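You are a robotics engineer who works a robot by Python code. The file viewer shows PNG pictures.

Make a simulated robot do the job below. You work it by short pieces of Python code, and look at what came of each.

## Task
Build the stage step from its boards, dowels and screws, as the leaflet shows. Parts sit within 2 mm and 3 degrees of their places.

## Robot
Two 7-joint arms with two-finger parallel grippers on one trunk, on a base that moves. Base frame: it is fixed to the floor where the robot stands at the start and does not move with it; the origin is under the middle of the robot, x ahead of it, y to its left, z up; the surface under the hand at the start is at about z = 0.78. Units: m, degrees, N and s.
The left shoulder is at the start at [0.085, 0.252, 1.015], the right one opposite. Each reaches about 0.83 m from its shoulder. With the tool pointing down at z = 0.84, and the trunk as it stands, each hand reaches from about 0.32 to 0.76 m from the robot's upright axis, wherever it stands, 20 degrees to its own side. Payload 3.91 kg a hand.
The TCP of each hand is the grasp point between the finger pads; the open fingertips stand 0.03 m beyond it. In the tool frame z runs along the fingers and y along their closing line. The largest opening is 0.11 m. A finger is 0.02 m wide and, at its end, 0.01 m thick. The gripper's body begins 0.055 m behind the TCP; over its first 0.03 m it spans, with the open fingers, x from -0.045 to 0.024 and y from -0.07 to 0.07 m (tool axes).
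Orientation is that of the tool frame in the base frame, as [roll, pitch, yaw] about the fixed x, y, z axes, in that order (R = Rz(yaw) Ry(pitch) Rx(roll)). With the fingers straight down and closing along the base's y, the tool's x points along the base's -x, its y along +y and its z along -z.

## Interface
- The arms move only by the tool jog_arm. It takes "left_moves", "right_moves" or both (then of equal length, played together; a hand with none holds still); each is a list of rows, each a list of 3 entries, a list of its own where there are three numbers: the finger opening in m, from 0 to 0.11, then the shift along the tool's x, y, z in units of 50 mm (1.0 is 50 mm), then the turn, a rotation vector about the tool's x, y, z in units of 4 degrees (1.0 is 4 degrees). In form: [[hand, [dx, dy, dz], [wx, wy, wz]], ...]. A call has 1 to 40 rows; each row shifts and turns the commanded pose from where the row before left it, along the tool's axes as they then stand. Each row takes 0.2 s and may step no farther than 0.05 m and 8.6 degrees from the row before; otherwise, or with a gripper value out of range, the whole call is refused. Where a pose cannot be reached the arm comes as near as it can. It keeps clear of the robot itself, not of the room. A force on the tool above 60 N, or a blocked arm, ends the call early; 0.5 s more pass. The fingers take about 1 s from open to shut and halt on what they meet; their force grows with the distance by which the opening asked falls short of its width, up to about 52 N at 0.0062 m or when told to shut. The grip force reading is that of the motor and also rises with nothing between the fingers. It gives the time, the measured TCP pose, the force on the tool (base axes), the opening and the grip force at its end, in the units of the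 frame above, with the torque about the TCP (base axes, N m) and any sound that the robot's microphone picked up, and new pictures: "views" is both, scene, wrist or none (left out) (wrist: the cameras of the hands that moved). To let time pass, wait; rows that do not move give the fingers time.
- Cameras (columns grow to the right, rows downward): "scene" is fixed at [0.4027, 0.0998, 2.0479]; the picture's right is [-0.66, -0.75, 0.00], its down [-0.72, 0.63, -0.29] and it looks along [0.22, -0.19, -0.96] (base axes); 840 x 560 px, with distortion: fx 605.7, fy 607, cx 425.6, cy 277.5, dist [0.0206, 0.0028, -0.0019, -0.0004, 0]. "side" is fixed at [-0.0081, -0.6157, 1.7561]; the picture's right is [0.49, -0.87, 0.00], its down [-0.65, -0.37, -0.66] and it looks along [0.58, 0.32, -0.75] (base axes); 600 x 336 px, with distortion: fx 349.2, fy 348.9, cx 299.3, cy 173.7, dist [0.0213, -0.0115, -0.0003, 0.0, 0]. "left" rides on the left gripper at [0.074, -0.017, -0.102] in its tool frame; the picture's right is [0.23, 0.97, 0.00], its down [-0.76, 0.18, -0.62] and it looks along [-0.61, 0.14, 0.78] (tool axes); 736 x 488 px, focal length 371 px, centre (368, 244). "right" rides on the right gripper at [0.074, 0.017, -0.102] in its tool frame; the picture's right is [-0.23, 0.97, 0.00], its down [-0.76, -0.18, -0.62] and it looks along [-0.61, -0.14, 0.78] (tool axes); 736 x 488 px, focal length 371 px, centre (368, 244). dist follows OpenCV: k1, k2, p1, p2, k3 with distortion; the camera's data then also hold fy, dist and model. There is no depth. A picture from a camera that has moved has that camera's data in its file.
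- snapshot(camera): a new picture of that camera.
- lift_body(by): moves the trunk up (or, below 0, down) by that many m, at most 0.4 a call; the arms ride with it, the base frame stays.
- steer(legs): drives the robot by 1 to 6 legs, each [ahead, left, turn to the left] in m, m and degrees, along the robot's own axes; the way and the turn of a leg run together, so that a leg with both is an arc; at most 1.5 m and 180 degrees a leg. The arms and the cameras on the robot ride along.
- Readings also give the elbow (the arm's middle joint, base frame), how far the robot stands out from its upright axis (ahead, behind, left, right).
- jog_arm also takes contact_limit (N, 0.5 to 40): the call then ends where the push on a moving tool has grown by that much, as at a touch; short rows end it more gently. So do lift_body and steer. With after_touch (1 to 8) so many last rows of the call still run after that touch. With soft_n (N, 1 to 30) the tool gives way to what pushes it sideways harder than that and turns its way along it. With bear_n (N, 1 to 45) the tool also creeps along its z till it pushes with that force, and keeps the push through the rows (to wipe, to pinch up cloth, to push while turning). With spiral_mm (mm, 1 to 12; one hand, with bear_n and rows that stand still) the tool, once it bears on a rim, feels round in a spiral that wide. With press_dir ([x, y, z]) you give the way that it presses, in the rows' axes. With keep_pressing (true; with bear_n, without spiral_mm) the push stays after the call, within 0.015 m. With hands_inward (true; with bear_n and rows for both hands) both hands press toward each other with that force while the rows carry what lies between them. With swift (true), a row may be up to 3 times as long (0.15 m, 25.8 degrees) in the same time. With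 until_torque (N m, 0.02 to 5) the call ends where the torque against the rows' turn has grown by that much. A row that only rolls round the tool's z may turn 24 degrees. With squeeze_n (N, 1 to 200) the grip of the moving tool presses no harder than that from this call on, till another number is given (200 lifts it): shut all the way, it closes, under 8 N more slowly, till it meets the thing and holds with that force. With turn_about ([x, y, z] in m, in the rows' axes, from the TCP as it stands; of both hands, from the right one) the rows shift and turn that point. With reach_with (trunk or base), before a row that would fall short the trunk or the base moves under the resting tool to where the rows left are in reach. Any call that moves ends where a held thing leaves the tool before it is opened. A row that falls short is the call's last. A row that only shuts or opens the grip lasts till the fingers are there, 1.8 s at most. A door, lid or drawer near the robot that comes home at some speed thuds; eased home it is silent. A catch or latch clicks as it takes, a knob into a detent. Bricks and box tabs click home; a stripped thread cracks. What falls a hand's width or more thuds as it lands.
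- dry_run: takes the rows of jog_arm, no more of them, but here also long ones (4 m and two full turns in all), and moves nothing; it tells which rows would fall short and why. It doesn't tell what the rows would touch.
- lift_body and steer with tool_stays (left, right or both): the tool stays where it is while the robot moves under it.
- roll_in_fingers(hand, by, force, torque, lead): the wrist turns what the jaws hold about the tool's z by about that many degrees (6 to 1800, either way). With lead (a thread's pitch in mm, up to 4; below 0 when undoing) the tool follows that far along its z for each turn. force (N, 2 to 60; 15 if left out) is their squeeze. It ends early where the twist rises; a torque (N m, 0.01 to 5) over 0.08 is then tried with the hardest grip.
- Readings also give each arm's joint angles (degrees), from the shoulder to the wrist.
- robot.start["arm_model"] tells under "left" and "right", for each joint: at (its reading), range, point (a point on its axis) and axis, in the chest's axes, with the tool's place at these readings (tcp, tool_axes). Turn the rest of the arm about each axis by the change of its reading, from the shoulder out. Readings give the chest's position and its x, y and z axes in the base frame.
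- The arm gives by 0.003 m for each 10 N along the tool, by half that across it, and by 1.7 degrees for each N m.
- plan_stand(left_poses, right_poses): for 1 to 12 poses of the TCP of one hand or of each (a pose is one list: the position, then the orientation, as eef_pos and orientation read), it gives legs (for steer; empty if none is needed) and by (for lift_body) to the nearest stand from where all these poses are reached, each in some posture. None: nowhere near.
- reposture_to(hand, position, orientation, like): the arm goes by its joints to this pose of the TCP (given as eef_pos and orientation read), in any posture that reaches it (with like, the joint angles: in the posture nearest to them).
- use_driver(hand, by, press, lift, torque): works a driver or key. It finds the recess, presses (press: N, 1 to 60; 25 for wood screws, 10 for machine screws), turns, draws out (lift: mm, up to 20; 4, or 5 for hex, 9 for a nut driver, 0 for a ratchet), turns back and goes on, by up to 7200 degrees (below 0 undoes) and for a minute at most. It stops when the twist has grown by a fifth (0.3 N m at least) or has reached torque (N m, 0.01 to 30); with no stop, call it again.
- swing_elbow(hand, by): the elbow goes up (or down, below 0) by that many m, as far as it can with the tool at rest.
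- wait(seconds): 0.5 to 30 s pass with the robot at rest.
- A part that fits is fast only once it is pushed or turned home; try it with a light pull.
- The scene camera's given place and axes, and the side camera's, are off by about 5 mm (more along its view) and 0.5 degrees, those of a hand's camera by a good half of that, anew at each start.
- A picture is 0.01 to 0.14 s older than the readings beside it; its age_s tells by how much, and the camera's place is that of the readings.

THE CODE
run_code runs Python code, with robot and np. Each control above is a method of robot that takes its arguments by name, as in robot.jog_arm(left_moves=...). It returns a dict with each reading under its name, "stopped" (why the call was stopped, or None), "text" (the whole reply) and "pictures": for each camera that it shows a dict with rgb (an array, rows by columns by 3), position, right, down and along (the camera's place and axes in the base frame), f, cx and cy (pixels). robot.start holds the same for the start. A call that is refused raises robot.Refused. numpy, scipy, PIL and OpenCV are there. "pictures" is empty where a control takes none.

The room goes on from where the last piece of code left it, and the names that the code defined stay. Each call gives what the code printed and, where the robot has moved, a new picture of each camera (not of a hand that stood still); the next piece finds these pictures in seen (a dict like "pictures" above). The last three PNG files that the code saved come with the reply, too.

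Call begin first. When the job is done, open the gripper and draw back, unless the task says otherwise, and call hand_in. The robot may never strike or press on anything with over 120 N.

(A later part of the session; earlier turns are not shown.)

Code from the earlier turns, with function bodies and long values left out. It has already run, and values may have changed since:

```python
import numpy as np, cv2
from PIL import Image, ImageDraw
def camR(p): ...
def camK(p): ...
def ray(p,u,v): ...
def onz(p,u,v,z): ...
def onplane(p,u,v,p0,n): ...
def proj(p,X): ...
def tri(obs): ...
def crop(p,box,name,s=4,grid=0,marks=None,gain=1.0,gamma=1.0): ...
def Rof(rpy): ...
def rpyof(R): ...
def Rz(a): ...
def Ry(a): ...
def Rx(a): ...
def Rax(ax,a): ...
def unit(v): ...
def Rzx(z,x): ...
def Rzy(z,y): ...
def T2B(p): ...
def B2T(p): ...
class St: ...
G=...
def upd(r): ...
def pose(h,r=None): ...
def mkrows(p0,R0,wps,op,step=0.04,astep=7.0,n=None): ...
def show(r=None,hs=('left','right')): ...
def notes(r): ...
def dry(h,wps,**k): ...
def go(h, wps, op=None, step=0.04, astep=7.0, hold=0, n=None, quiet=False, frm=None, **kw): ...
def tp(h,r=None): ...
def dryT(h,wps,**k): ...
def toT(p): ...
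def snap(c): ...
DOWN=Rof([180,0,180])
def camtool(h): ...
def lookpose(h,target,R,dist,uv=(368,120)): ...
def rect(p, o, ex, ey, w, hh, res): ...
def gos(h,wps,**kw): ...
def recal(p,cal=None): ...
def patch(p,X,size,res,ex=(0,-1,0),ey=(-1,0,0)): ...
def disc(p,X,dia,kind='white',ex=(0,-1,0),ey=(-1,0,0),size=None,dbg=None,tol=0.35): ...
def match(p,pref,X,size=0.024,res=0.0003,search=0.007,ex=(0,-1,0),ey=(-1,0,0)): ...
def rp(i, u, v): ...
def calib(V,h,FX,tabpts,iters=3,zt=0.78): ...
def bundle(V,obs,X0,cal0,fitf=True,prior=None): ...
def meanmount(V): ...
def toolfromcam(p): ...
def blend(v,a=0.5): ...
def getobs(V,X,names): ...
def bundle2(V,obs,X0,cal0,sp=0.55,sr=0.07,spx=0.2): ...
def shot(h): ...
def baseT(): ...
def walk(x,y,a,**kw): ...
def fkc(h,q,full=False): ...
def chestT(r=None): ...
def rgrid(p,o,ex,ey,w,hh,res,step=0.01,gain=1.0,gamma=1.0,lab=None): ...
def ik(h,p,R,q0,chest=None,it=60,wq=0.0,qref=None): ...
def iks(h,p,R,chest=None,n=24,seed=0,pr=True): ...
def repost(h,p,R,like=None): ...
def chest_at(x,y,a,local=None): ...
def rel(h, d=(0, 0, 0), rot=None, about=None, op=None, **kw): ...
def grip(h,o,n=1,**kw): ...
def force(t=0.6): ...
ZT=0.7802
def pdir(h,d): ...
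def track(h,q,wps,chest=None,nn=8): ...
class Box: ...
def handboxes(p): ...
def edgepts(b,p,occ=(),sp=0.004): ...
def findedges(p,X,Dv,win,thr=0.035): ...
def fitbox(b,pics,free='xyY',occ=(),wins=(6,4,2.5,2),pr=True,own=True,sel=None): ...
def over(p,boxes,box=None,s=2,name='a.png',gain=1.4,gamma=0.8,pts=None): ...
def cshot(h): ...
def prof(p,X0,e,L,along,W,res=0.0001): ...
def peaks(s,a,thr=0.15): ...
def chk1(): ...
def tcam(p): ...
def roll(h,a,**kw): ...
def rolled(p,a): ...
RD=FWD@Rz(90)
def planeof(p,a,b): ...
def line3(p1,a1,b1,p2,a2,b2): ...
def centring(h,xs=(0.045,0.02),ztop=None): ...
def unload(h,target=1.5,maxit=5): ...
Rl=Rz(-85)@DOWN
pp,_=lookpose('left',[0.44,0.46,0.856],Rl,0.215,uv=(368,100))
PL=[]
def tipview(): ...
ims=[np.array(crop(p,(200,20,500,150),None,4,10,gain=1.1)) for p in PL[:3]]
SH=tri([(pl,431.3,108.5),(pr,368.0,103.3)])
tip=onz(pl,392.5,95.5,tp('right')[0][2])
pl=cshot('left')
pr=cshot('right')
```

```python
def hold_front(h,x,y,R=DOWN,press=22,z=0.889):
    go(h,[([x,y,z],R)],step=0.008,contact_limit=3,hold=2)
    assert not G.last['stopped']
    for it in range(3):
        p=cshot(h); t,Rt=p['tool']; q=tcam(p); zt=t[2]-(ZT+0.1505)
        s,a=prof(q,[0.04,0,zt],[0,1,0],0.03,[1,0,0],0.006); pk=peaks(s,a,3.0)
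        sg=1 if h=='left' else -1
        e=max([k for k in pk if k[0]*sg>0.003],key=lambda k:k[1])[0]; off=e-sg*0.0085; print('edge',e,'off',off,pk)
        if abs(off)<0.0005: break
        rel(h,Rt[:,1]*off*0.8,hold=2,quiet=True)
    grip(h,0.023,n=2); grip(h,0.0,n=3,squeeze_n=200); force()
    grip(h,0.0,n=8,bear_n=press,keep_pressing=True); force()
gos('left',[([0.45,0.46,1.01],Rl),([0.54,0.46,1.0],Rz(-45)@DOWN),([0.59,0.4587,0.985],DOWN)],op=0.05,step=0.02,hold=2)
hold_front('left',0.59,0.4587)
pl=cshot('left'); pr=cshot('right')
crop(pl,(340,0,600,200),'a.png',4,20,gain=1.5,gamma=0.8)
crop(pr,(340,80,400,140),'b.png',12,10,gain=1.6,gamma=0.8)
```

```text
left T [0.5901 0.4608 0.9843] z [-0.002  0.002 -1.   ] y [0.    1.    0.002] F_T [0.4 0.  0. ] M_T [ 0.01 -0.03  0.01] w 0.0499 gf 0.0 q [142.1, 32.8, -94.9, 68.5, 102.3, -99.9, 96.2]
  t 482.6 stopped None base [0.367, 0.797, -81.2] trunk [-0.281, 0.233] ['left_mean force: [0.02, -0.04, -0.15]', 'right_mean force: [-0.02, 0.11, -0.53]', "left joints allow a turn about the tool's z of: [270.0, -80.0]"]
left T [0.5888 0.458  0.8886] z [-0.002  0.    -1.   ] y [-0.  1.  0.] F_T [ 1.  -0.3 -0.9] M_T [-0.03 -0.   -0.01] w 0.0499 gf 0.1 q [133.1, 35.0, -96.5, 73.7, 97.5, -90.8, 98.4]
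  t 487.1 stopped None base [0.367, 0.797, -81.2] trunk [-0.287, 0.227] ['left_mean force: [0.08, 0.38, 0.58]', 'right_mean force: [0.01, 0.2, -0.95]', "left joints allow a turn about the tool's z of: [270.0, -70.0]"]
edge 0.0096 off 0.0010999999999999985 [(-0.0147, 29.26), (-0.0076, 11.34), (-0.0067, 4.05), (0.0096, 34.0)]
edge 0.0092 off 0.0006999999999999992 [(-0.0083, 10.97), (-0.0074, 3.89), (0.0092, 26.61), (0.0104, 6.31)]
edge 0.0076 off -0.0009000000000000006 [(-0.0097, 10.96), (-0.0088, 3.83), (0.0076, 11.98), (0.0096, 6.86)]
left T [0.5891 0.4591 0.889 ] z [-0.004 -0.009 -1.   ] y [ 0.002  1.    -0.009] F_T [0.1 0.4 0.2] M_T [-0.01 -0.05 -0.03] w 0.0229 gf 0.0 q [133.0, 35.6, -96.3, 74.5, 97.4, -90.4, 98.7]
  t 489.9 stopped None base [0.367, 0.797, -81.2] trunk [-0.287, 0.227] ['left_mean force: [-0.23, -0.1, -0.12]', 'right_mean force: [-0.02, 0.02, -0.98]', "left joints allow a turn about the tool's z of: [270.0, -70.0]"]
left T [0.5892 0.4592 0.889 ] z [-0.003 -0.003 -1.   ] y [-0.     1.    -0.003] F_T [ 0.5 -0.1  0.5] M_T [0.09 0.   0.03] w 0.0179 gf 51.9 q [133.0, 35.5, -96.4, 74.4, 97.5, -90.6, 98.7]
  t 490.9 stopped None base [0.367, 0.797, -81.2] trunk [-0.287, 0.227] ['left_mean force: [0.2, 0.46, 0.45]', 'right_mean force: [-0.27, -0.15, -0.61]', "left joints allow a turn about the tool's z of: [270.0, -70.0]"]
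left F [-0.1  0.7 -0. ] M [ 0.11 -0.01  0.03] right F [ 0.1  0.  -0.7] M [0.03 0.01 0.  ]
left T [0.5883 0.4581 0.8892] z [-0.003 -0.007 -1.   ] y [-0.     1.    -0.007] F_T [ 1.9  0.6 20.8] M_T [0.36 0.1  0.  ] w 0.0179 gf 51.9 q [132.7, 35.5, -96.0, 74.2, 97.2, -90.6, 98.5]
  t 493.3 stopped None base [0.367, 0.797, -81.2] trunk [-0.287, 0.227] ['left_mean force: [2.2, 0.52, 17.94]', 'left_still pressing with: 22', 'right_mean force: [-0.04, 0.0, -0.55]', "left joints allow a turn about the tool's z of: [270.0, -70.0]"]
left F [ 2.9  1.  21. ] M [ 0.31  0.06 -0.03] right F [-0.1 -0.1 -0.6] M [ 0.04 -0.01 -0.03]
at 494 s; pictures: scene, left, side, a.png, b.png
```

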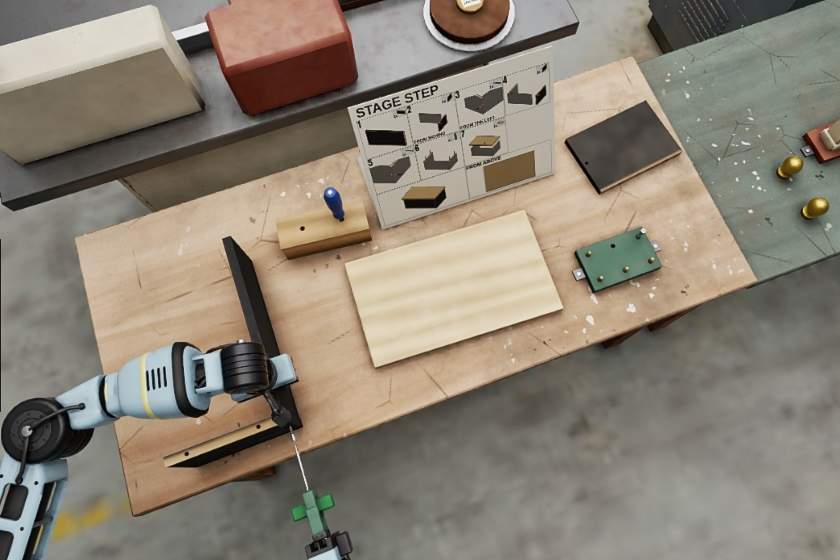

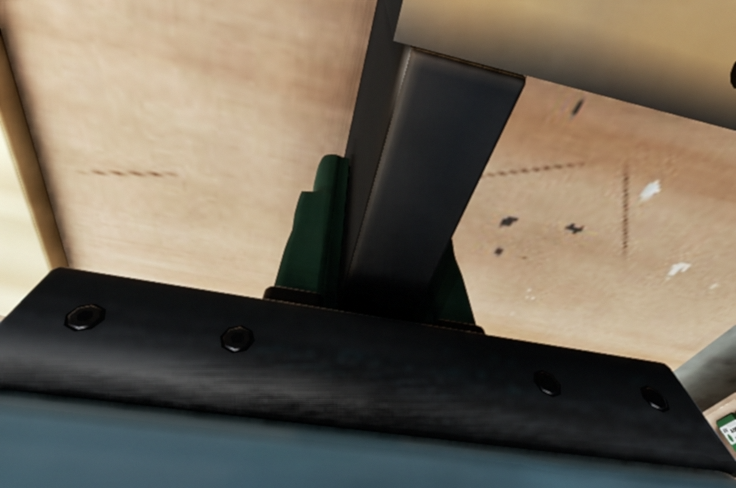

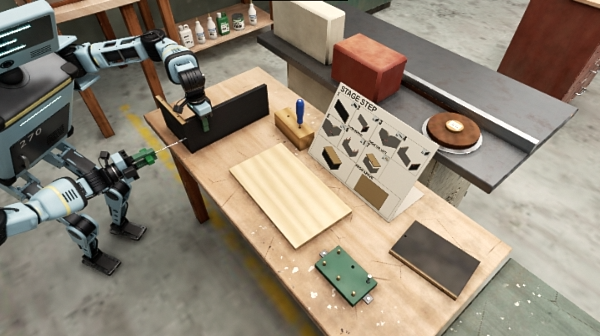

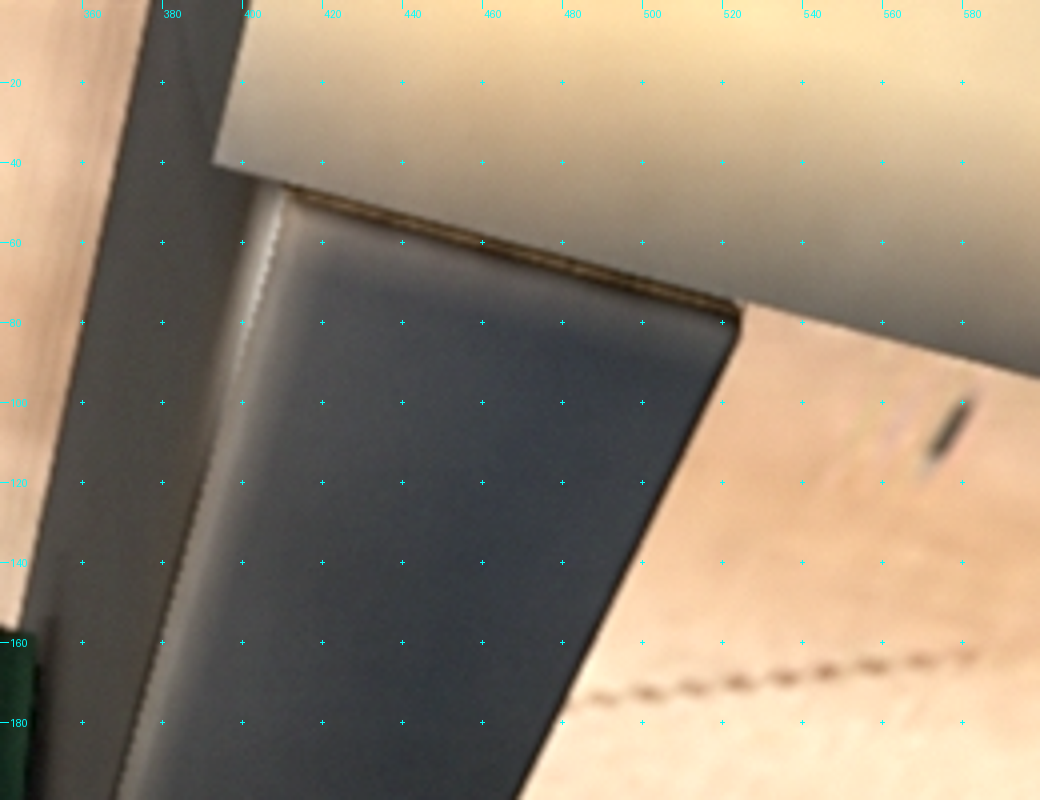

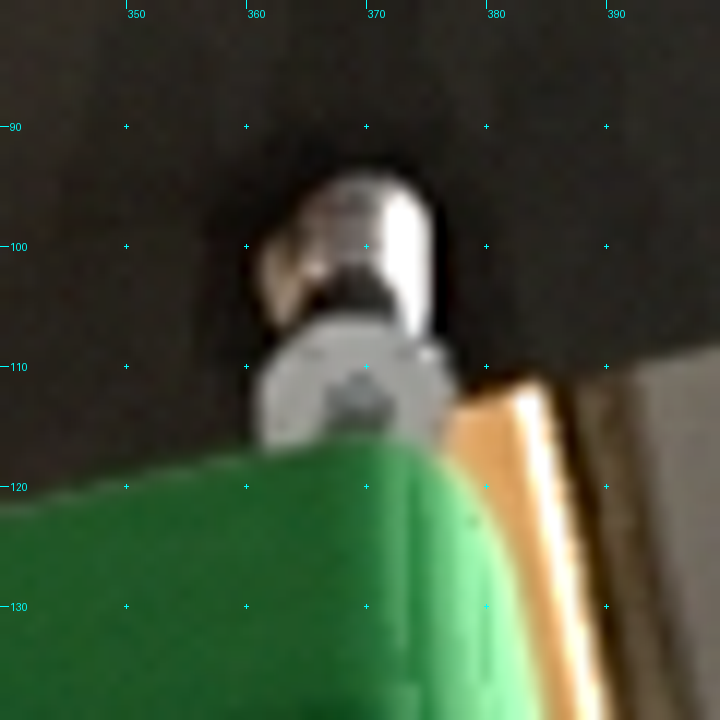

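```python
def drive(h,by,press=15,lift=5,**kw):
    x0=tp(h)[0].copy()
    r=upd(robot.use_driver(hand=h,by=by,press=press,lift=lift,**kw)); show(r); print('moved',tp(h)[0]-x0); return r
r=drive('right',720)
pl=cshot('left'); pr=cshot('right')
crop(pl,(340,0,600,200),'a.png',4,20,gain=1.5,gamma=0.8)
crop(pr,(340,80,400,140),'b.png',12,10,gain=1.6,gamma=0.8)
```

```text
left T [0.5908 0.4589 0.8898] z [-0.003 -0.005 -1.   ] y [-0.004  1.    -0.005] F_T [ 8.7  1.6 22.5] M_T [ 0.33  0.19 -0.04] w 0.0179 gf 51.5 q [132.8, 35.4, -95.9, 73.7, 97.2, -90.8, 98.4]
right T [0.3638 0.4595 0.8575] z [ 1.     0.002 -0.003] y [-0.002 -0.533 -0.846] F_T [ 0.4  0.4 -0.9] M_T [ 0.   -0.03 -0.03] w 0.0214 gf 51.9 q [86.4, 31.4, -77.2, 112.4, 162.9, 16.4, 131.8]
  t 553.6 stopped None base [0.367, 0.797, -81.2] trunk [-0.29, 0.225] ['left_still pressing with: 22', 'turned: 692.0']
moved [0.0098 0.0004 0.0005]
at 554 s; pictures: scene, right, side, a.png, b.png
```

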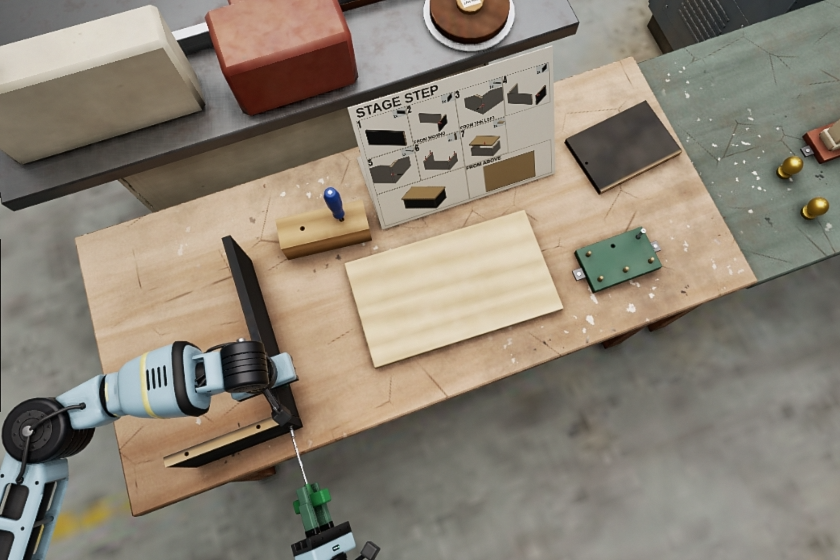

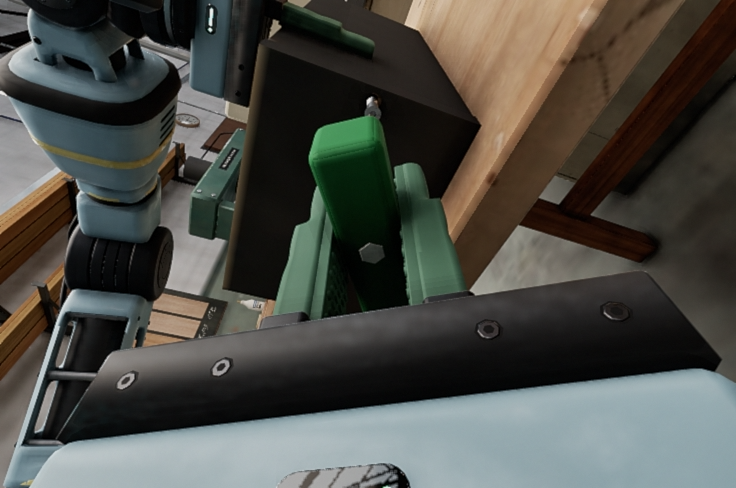

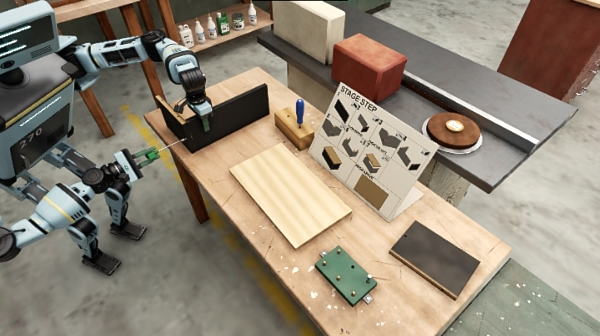

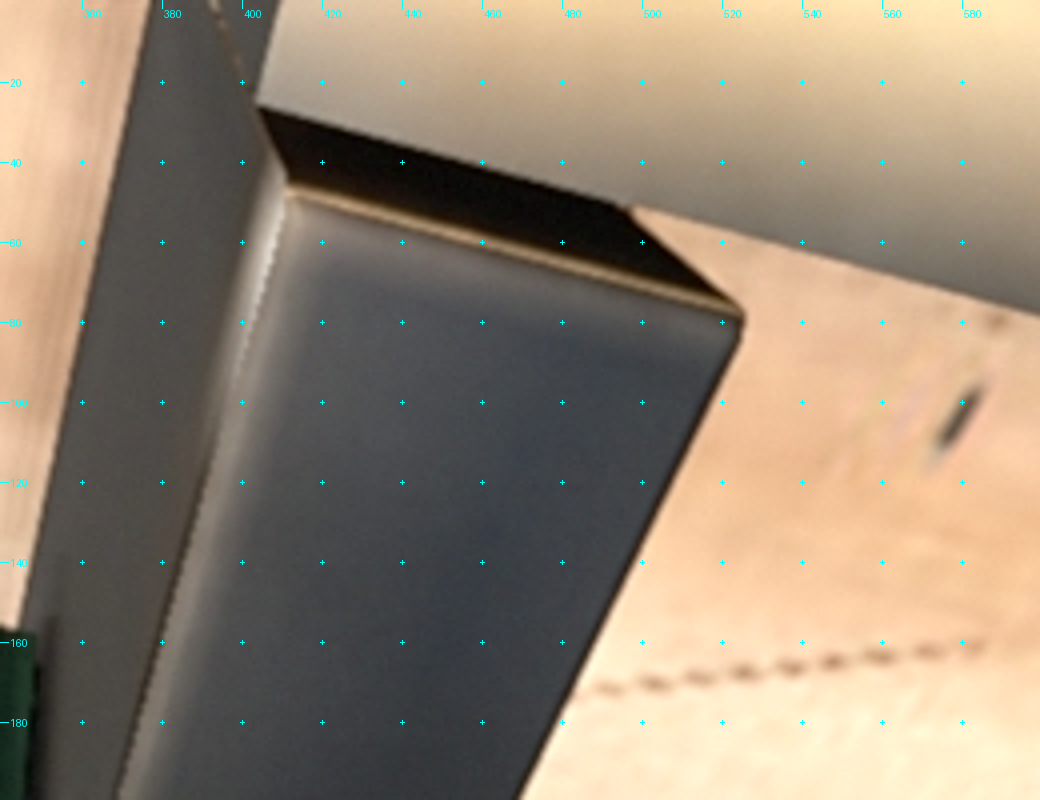

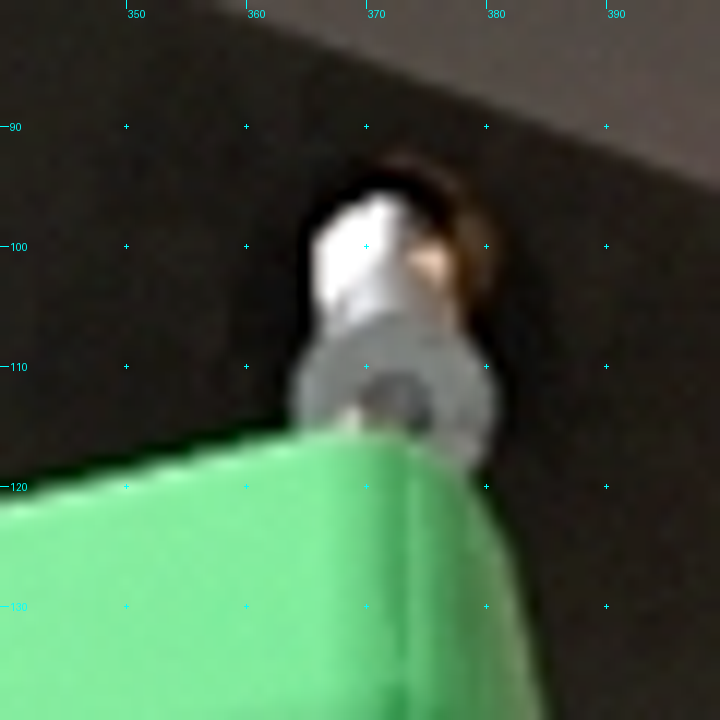

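```python
LK=0.118
def square(h,axis=(1,0,0)):
    t,R=tp(h); z=R[:,2]; a=unit(axis); v=np.cross(z,a); ang=np.degrees(np.arcsin(np.linalg.norm(v)))
    if ang>0.5: rel(h,rot=Rax(v,ang),about=t+z*LK,hold=1,quiet=True)
    print('lean',ang)
def jointview(tag=''):
    pl=cshot('left'); pr=cshot('right')
    a=crop(pl,(340,0,600,150),None,3,20,gain=1.5,gamma=0.8); b=crop(pr,(340,80,400,130),None,9,10,gain=1.6,gamma=0.8)
    return np.hstack([np.array(a),np.array(b)])
ims=[]
for i in range(2):
    square('right'); r=drive('right',720,press=12); ims.append(jointview())
    if r['stopped']: break
Image.fromarray(np.vstack(ims)).save('a.png')
```

```text
lean 0.19331265241610557
left T [0.5905 0.4589 0.8897] z [-0.002 -0.005 -1.   ] y [-0.003  1.    -0.005] F_T [ 5.9  1.3 21.9] M_T [ 0.26  0.15 -0.01] w 0.0179 gf 52.0 q [132.6, 35.4, -95.9, 73.8, 97.1, -90.7, 98.5]
right T [0.3763 0.4583 0.8547] z [ 1.    -0.002  0.005] y [-0.002  0.777  0.629] F_T [-0.1 -1.   0.4] M_T [-0.05 -0.03 -0.09] w 0.0214 gf 52.1 q [98.5, 30.5, -91.7, 110.3, 138.9, 22.3, -34.7]
  t 593.9 stopped None base [0.367, 0.797, -81.2] trunk [-0.288, 0.226] ['left_still pressing with: 22', 'turned: 717.0']
moved [ 0.0125 -0.0012 -0.0028]
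lean 0.33380309452091284
left T [0.5904 0.4588 0.8897] z [-0.002 -0.003 -1.   ] y [-0.003  1.    -0.003] F_T [ 6.8  2.  22.8] M_T [0.37 0.15 0.02] w 0.0179 gf 51.8 q [132.5, 35.3, -95.9, 73.6, 97.0, -90.8, 98.4]
right T [0.3799 0.4573 0.8569] z [ 1.     0.    -0.004] y [ 0.003 -0.804  0.595] F_T [-0.7 -0.1 -1.8] M_T [-0.03  0.1  -0.08] w 0.0214 gf 52.0 q [86.6, 28.6, -77.0, 109.3, 163.8, 16.0, 36.6]
  t 629.5 stopped None base [0.367, 0.797, -81.2] trunk [-0.291, 0.224] ['left_still pressing with: 22', 'turned: 717.0']
moved [ 0.0037 -0.0009  0.0022]
at 630 s; pictures: scene, right, side, a.png
```

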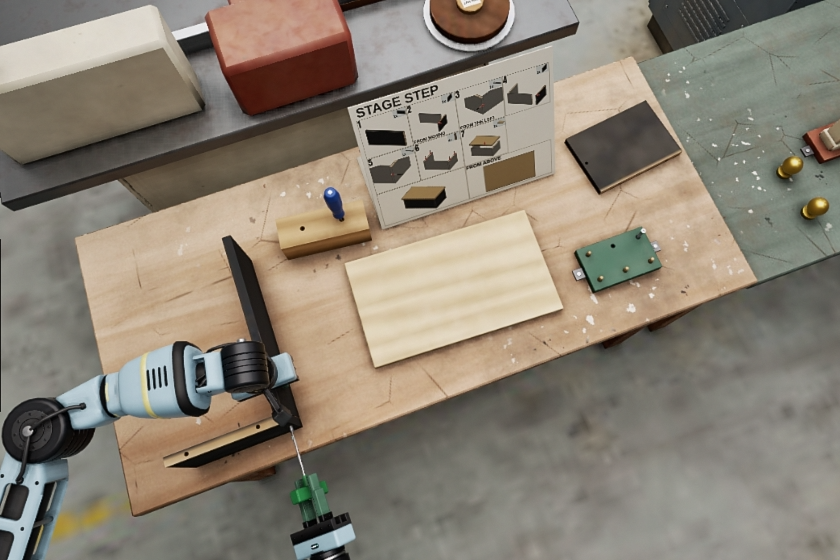

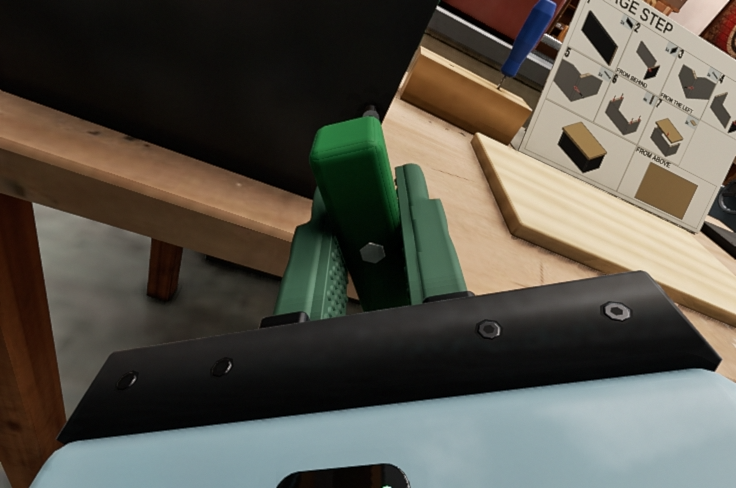

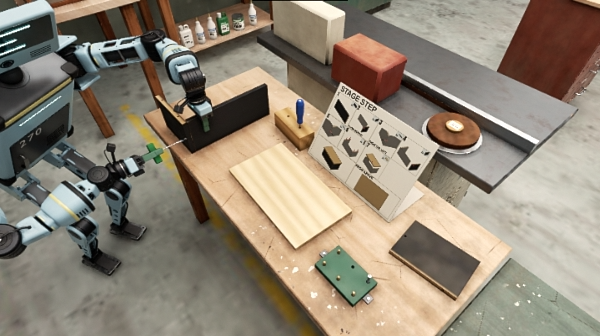

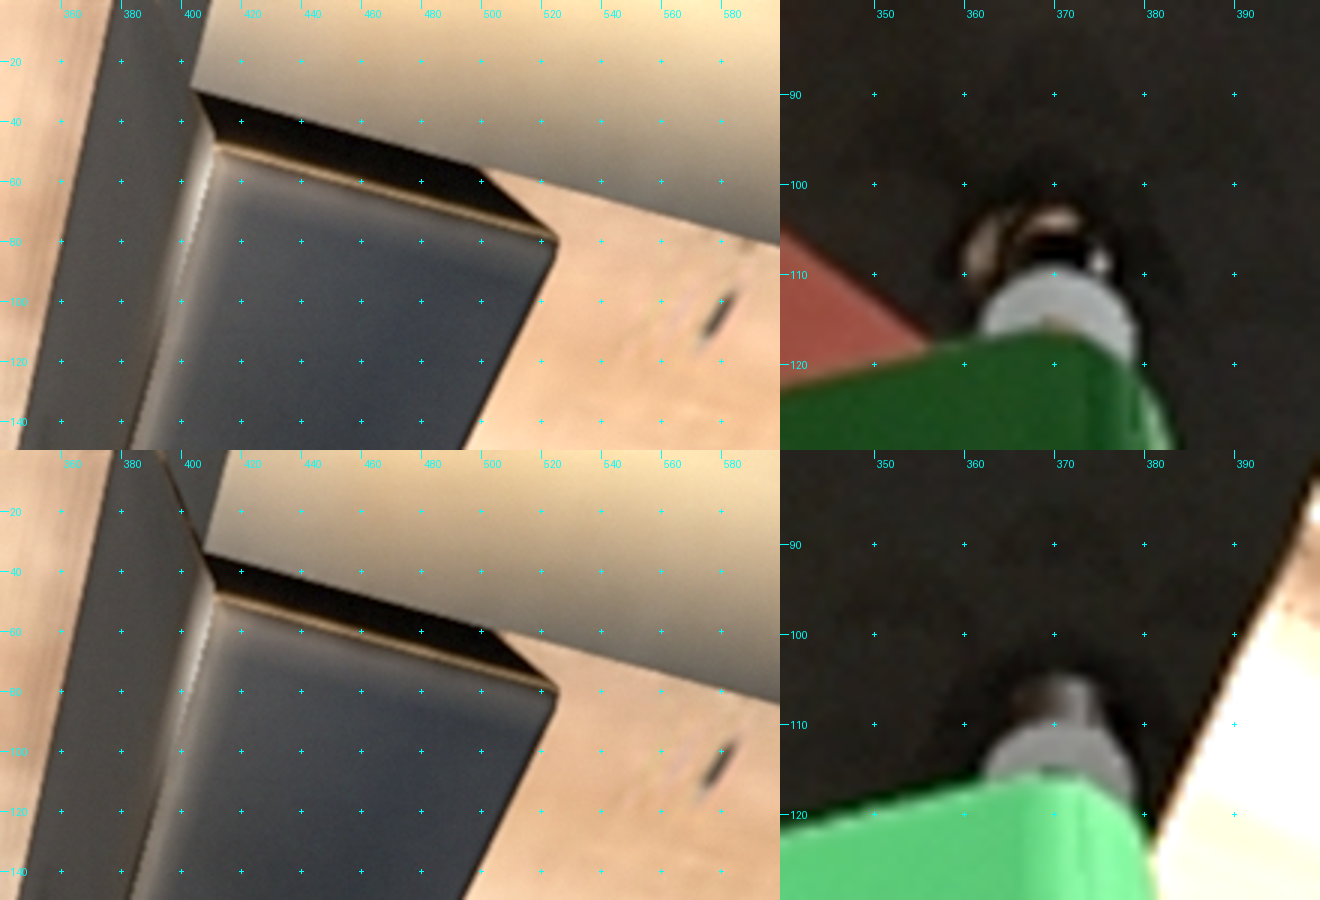

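```python
ims=[]
for by in (720,360):
    square('right'); r=drive('right',by,press=12); ims.append(jointview())
    if r['stopped']: break
Image.fromarray(np.vstack(ims)).save('a.png')
```

```text
lean 0.23890131041734228
left T [0.5903 0.4588 0.8897] z [-0.002 -0.005 -1.   ] y [-0.003  1.    -0.005] F_T [ 5.   2.3 22.7] M_T [ 0.32  0.18 -0.01] w 0.0179 gf 52.0 q [132.3, 35.3, -95.9, 73.7, 96.9, -90.7, 98.4]
right T [0.3869 0.4582 0.8568] z [1.    0.004 0.001] y [ 0.001 -0.588  0.809] F_T [ 0.9 -1.5  0.2] M_T [-0.02 -0.05 -0.11] w 0.0214 gf 52.3 q [86.1, 27.5, -76.5, 108.0, 163.8, 15.3, 18.5]
  t 668.5 stopped None base [0.367, 0.797, -81.2] trunk [-0.293, 0.222] ['left_still pressing with: 22', 'turned: 717.0']
moved [ 0.007   0.0008 -0.0001]
lean 0.254426462951494
left T [0.5903 0.4588 0.8897] z [-0.002 -0.003 -1.   ] y [-0.003  1.    -0.003] F_T [ 5.8  0.8 21.7] M_T [ 0.37  0.13 -0.01] w 0.0179 gf 51.9 q [132.3, 35.3, -95.9, 73.6, 96.9, -90.7, 98.4]
right T [0.3884 0.4591 0.8567] z [ 1.    -0.001 -0.008] y [0.007 0.596 0.803] F_T [-0.1 -0.5 -0.9] M_T [-0.01  0.07 -0.04] w 0.0214 gf 51.7 q [98.6, 28.2, -91.1, 108.1, 142.9, 21.8, -23.7]
  t 691.8 stopped None base [0.367, 0.797, -81.2] trunk [-0.292, 0.222] ['left_still pressing with: 22', 'turned: 357.0']
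moved [ 0.0015  0.0009 -0.0001]
at 692 s; pictures: scene, right, side, a.png
```

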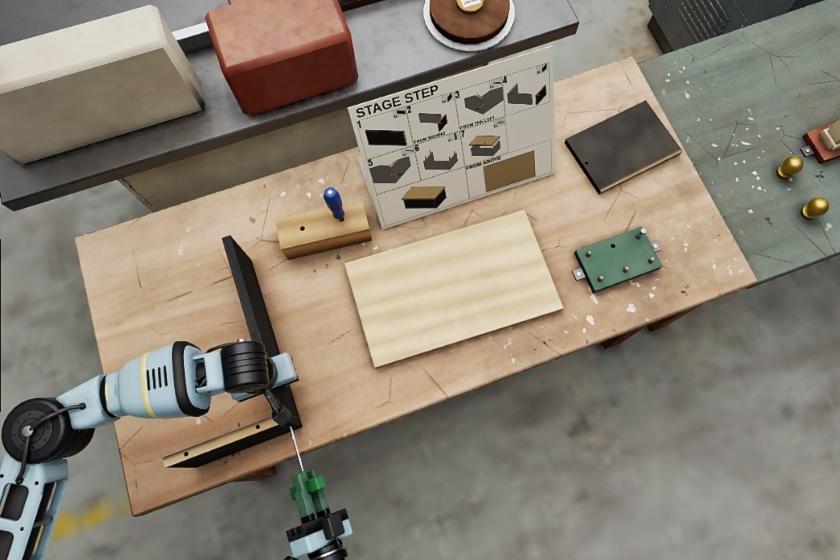

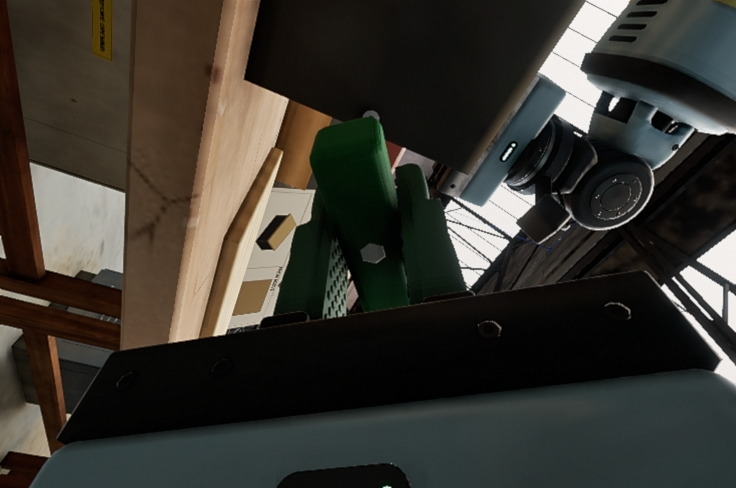

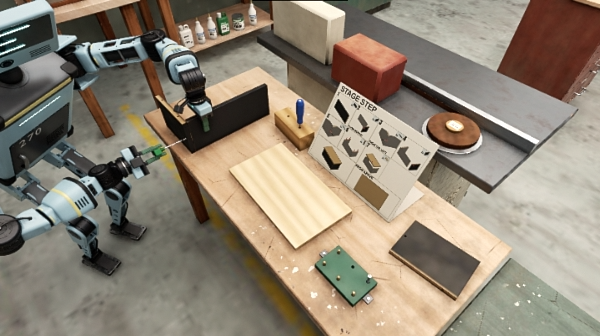

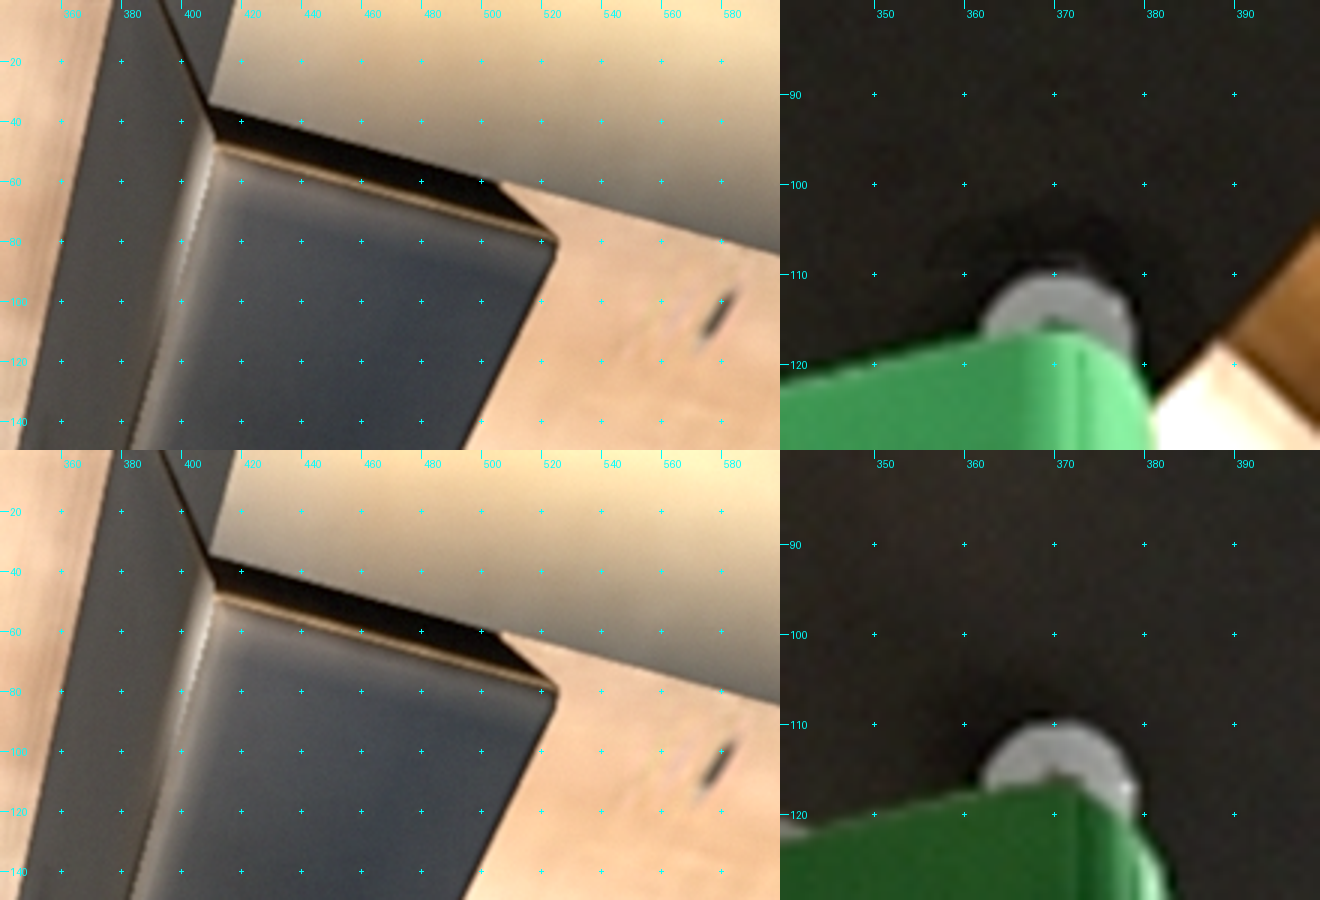

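```python
ims=[]
for by in (540,540):
    square('right'); r=drive('right',by,press=12); ims.append(jointview())
    if r['stopped']: break
Image.fromarray(np.vstack(ims)).save('a.png')
```

```text
lean 0.48513598571862593
left T [0.5899 0.4594 0.8892] z [-0.002  0.002 -1.   ] y [-0.003  1.     0.002] F_T [ 7.  -1.9 21. ] M_T [0.46 0.12 0.04] w 0.0179 gf 51.8 q [131.8, 35.0, -96.1, 73.2, 96.9, -90.6, 98.2]
right T [0.3937 0.458  0.8561] z [1.    0.004 0.008] y [-0.001 -0.78   0.625] F_T [-4.6  0.4  0.2] M_T [ 0.59 -0.08  0.04] w 0.0212 gf 52.0 q [86.5, 26.5, -77.6, 106.1, 158.8, 14.7, 38.8]
  t 712.0 stopped the grip bears no more twist base [0.3671, 0.797, -81.2] trunk [-0.296, 0.218] ['left_still pressing with: 22', 'turned: 372.0']
moved [ 0.0053 -0.0011 -0.0006]
at 712 s; pictures: scene, right, side, a.png
```

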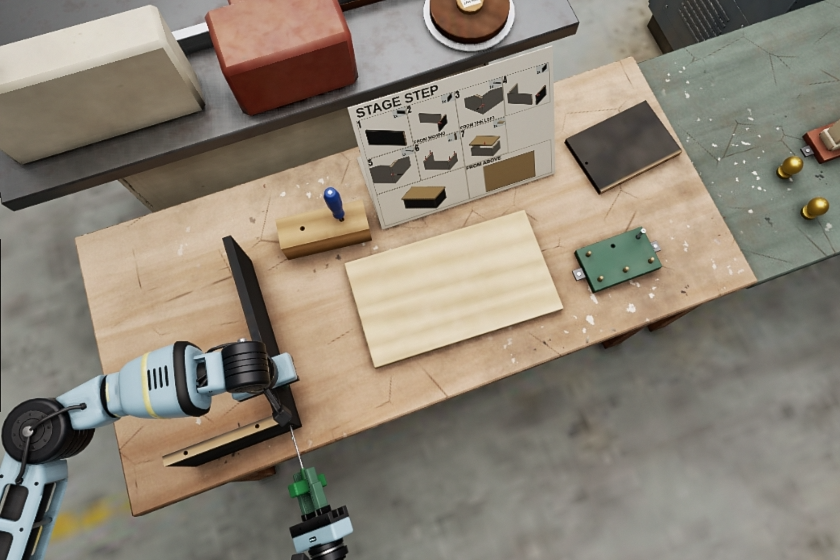

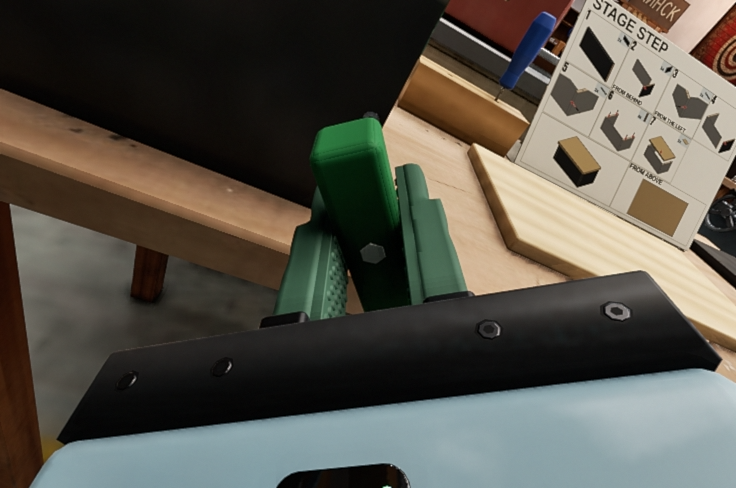

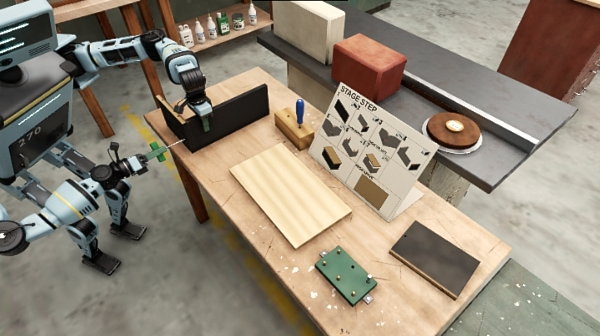

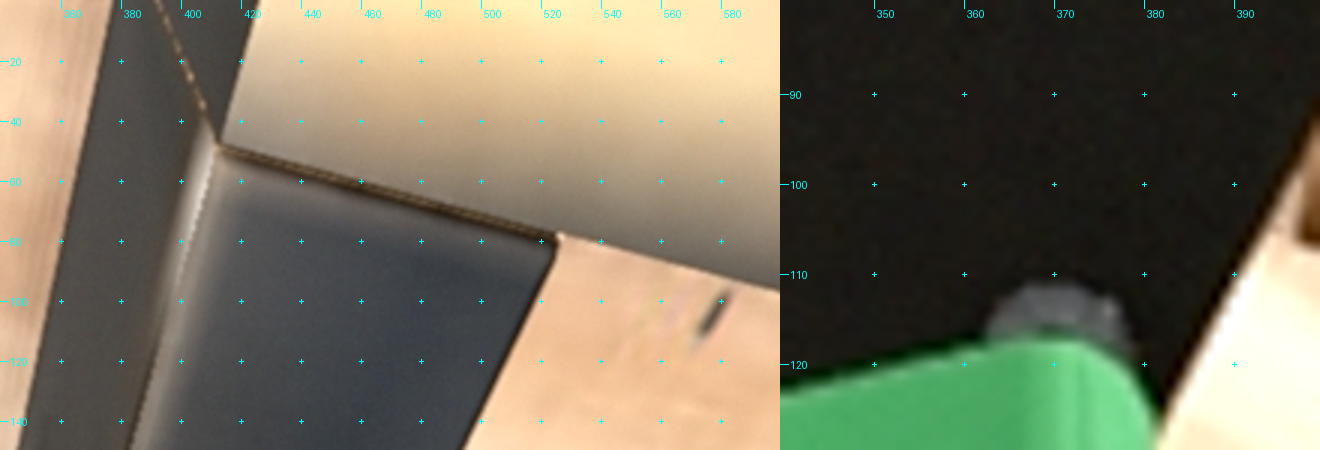

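```python
def feel(h,steps,da):
    for i in range(steps):
        r=upd(robot.jog_arm(**{h+'_moves':[[G.open[h],[0,0,0],[0,0,da/4]]]+[[G.open[h],[0,0,0],[0,0,0]]]*2}))
        R=tp(h)[1]; M=B2T(r[h+'_torque']); Ml=B2T(r[('left' if h=='right' else 'right')+'_torque']); Fl=B2T(r[('left' if h=='right' else 'right')+'_ft_force'])
        print('roll %.1f'%np.degrees(np.arctan2(R[2,1],R[1,1])),'M',M.round(2),'F',B2T(r[h+'_mean force']).round(1),'w',r[h+'_gripper_width'],'other M',Ml.round(2),'F',Fl.round(1),notes(r)[-1:] if r['stopped'] else '',[k for k in r if 'sound' in k or 'heard' in k])
        if abs(M[0])>1.15: break
G.open['right']=0.0
force(); feel('right',8,1.5)
```

```text
left F [ 5.9 -1.3 22.7] M [ 0.57  0.21 -0.04] right F [-2.9  0.3  0. ] M [ 0.6  -0.07  0.  ]
roll 141.9 M [0.07 0.01 0.06] F [-0.1  0.6 -0.9] w 0.0212 other M [ 0.54  0.14 -0.01] F [ 5.1 -0.5 21.6]  []
roll 142.9 M [ 0.02 -0.07  0.06] F [-0.9  0.9 -0.3] w 0.0212 other M [ 0.56  0.12 -0.02] F [ 5.3 -0.9 20.5]  []
roll 144.8 M [-0.03 -0.07  0.05] F [-3.2  0.4 -0.2] w 0.0212 other M [ 0.52  0.12 -0.07] F [ 4.4 -0.9 21.7]  []
roll 146.2 M [-0.04 -0.17 -0.01] F [-2.3  0.6 -0.1] w 0.0212 other M [ 0.51  0.11 -0.05] F [ 4.8 -0.6 22.5]  []
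roll 147.6 M [ 0.01 -0.03  0.08] F [-3.4  1.2 -0.2] w 0.0212 other M [ 0.51  0.13 -0.04] F [ 5.3 -1.2 21.6]  []
roll 147.9 M [-0.12 -0.13  0.07] F [-3.6  1.   0. ] w 0.0212 other M [ 0.44  0.09 -0.02] F [ 5.4 -1.2 22.1]  []
roll 148.5 M [-1.21 -0.07  0.12] F [-2.3  0.9 -0.6] w 0.0212 other M [ 0.56  0.12 -0.01] F [ 6.5 -1.8 22.1]  []
at 718 s; pictures: scene, right, side
```

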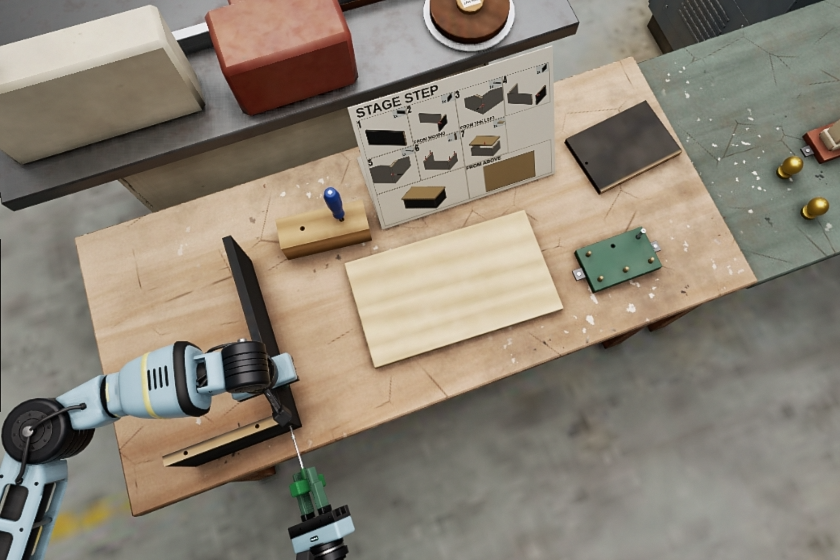

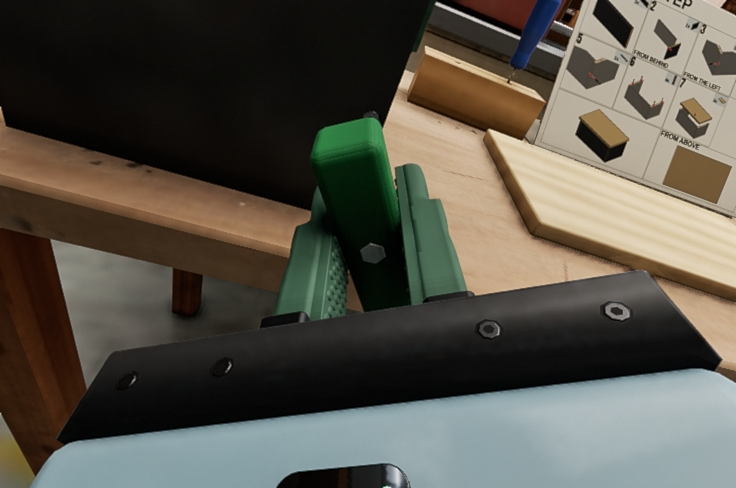

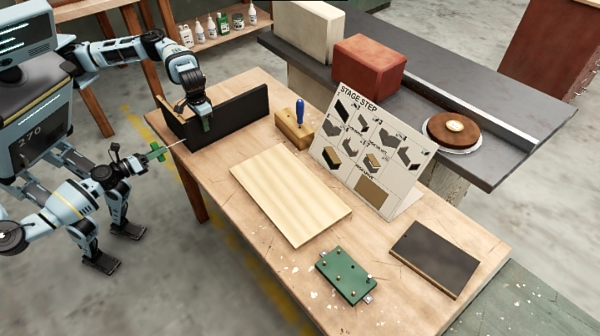

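```python
def feel(h,steps,da,lim=1.15):
    for i in range(steps):
        r=upd(robot.jog_arm(**{h+'_moves':[[G.open[h],[0,0,0],[0,0,da/4]]]+[[G.open[h],[0,0,0],[0,0,0]]]*2}))
        R=tp(h)[1]; M=B2T(r[h+'_torque']); o='left' if h=='right' else 'right'
        print('roll %.1f'%np.degrees(np.arctan2(R[2,1],R[1,1])),'M',M.round(2),'F',B2T(r[h+'_mean force']).round(1),'w',r[h+'_gripper_width'],'other M',B2T(r[o+'_torque']).round(2),'F',B2T(r[o+'_mean force']).round(1),r['stopped'],[l for l in notes(r) if 'mean' not in l and 'joints allow' not in l and 'pressing' not in l])
        if abs(M[0])>lim: break
force(); feel('right',6,0.6,lim=1.6)
Image.fromarray(jointview()).save('a.png')
```

```text
left F [ 5.3 -1.7 21.9] M [ 0.51  0.17 -0.03] right F [-2.7  0.9 -0.2] M [-1.19 -0.06  0.16]
roll 148.6 M [-1.27 -0.02  0.11] F [-3.1  0.5 -0.5] w 0.0212 other M [0.59 0.12 0.01] F [ 5.9 -1.9 22.2] None []
roll 149.1 M [-1.6   0.06  0.1 ] F [-2.1  1.1 -0.4] w 0.0215 other M [ 0.69  0.08 -0.04] F [ 5.9 -3.2 22.2] None []
roll 149.5 M [-1.68 -0.12  0.1 ] F [-0.7  0.8  0. ] w 0.0215 other M [0.74 0.1  0.01] F [ 5.4 -3.1 21.8] None []
at 720 s; pictures: scene, side, a.png
```

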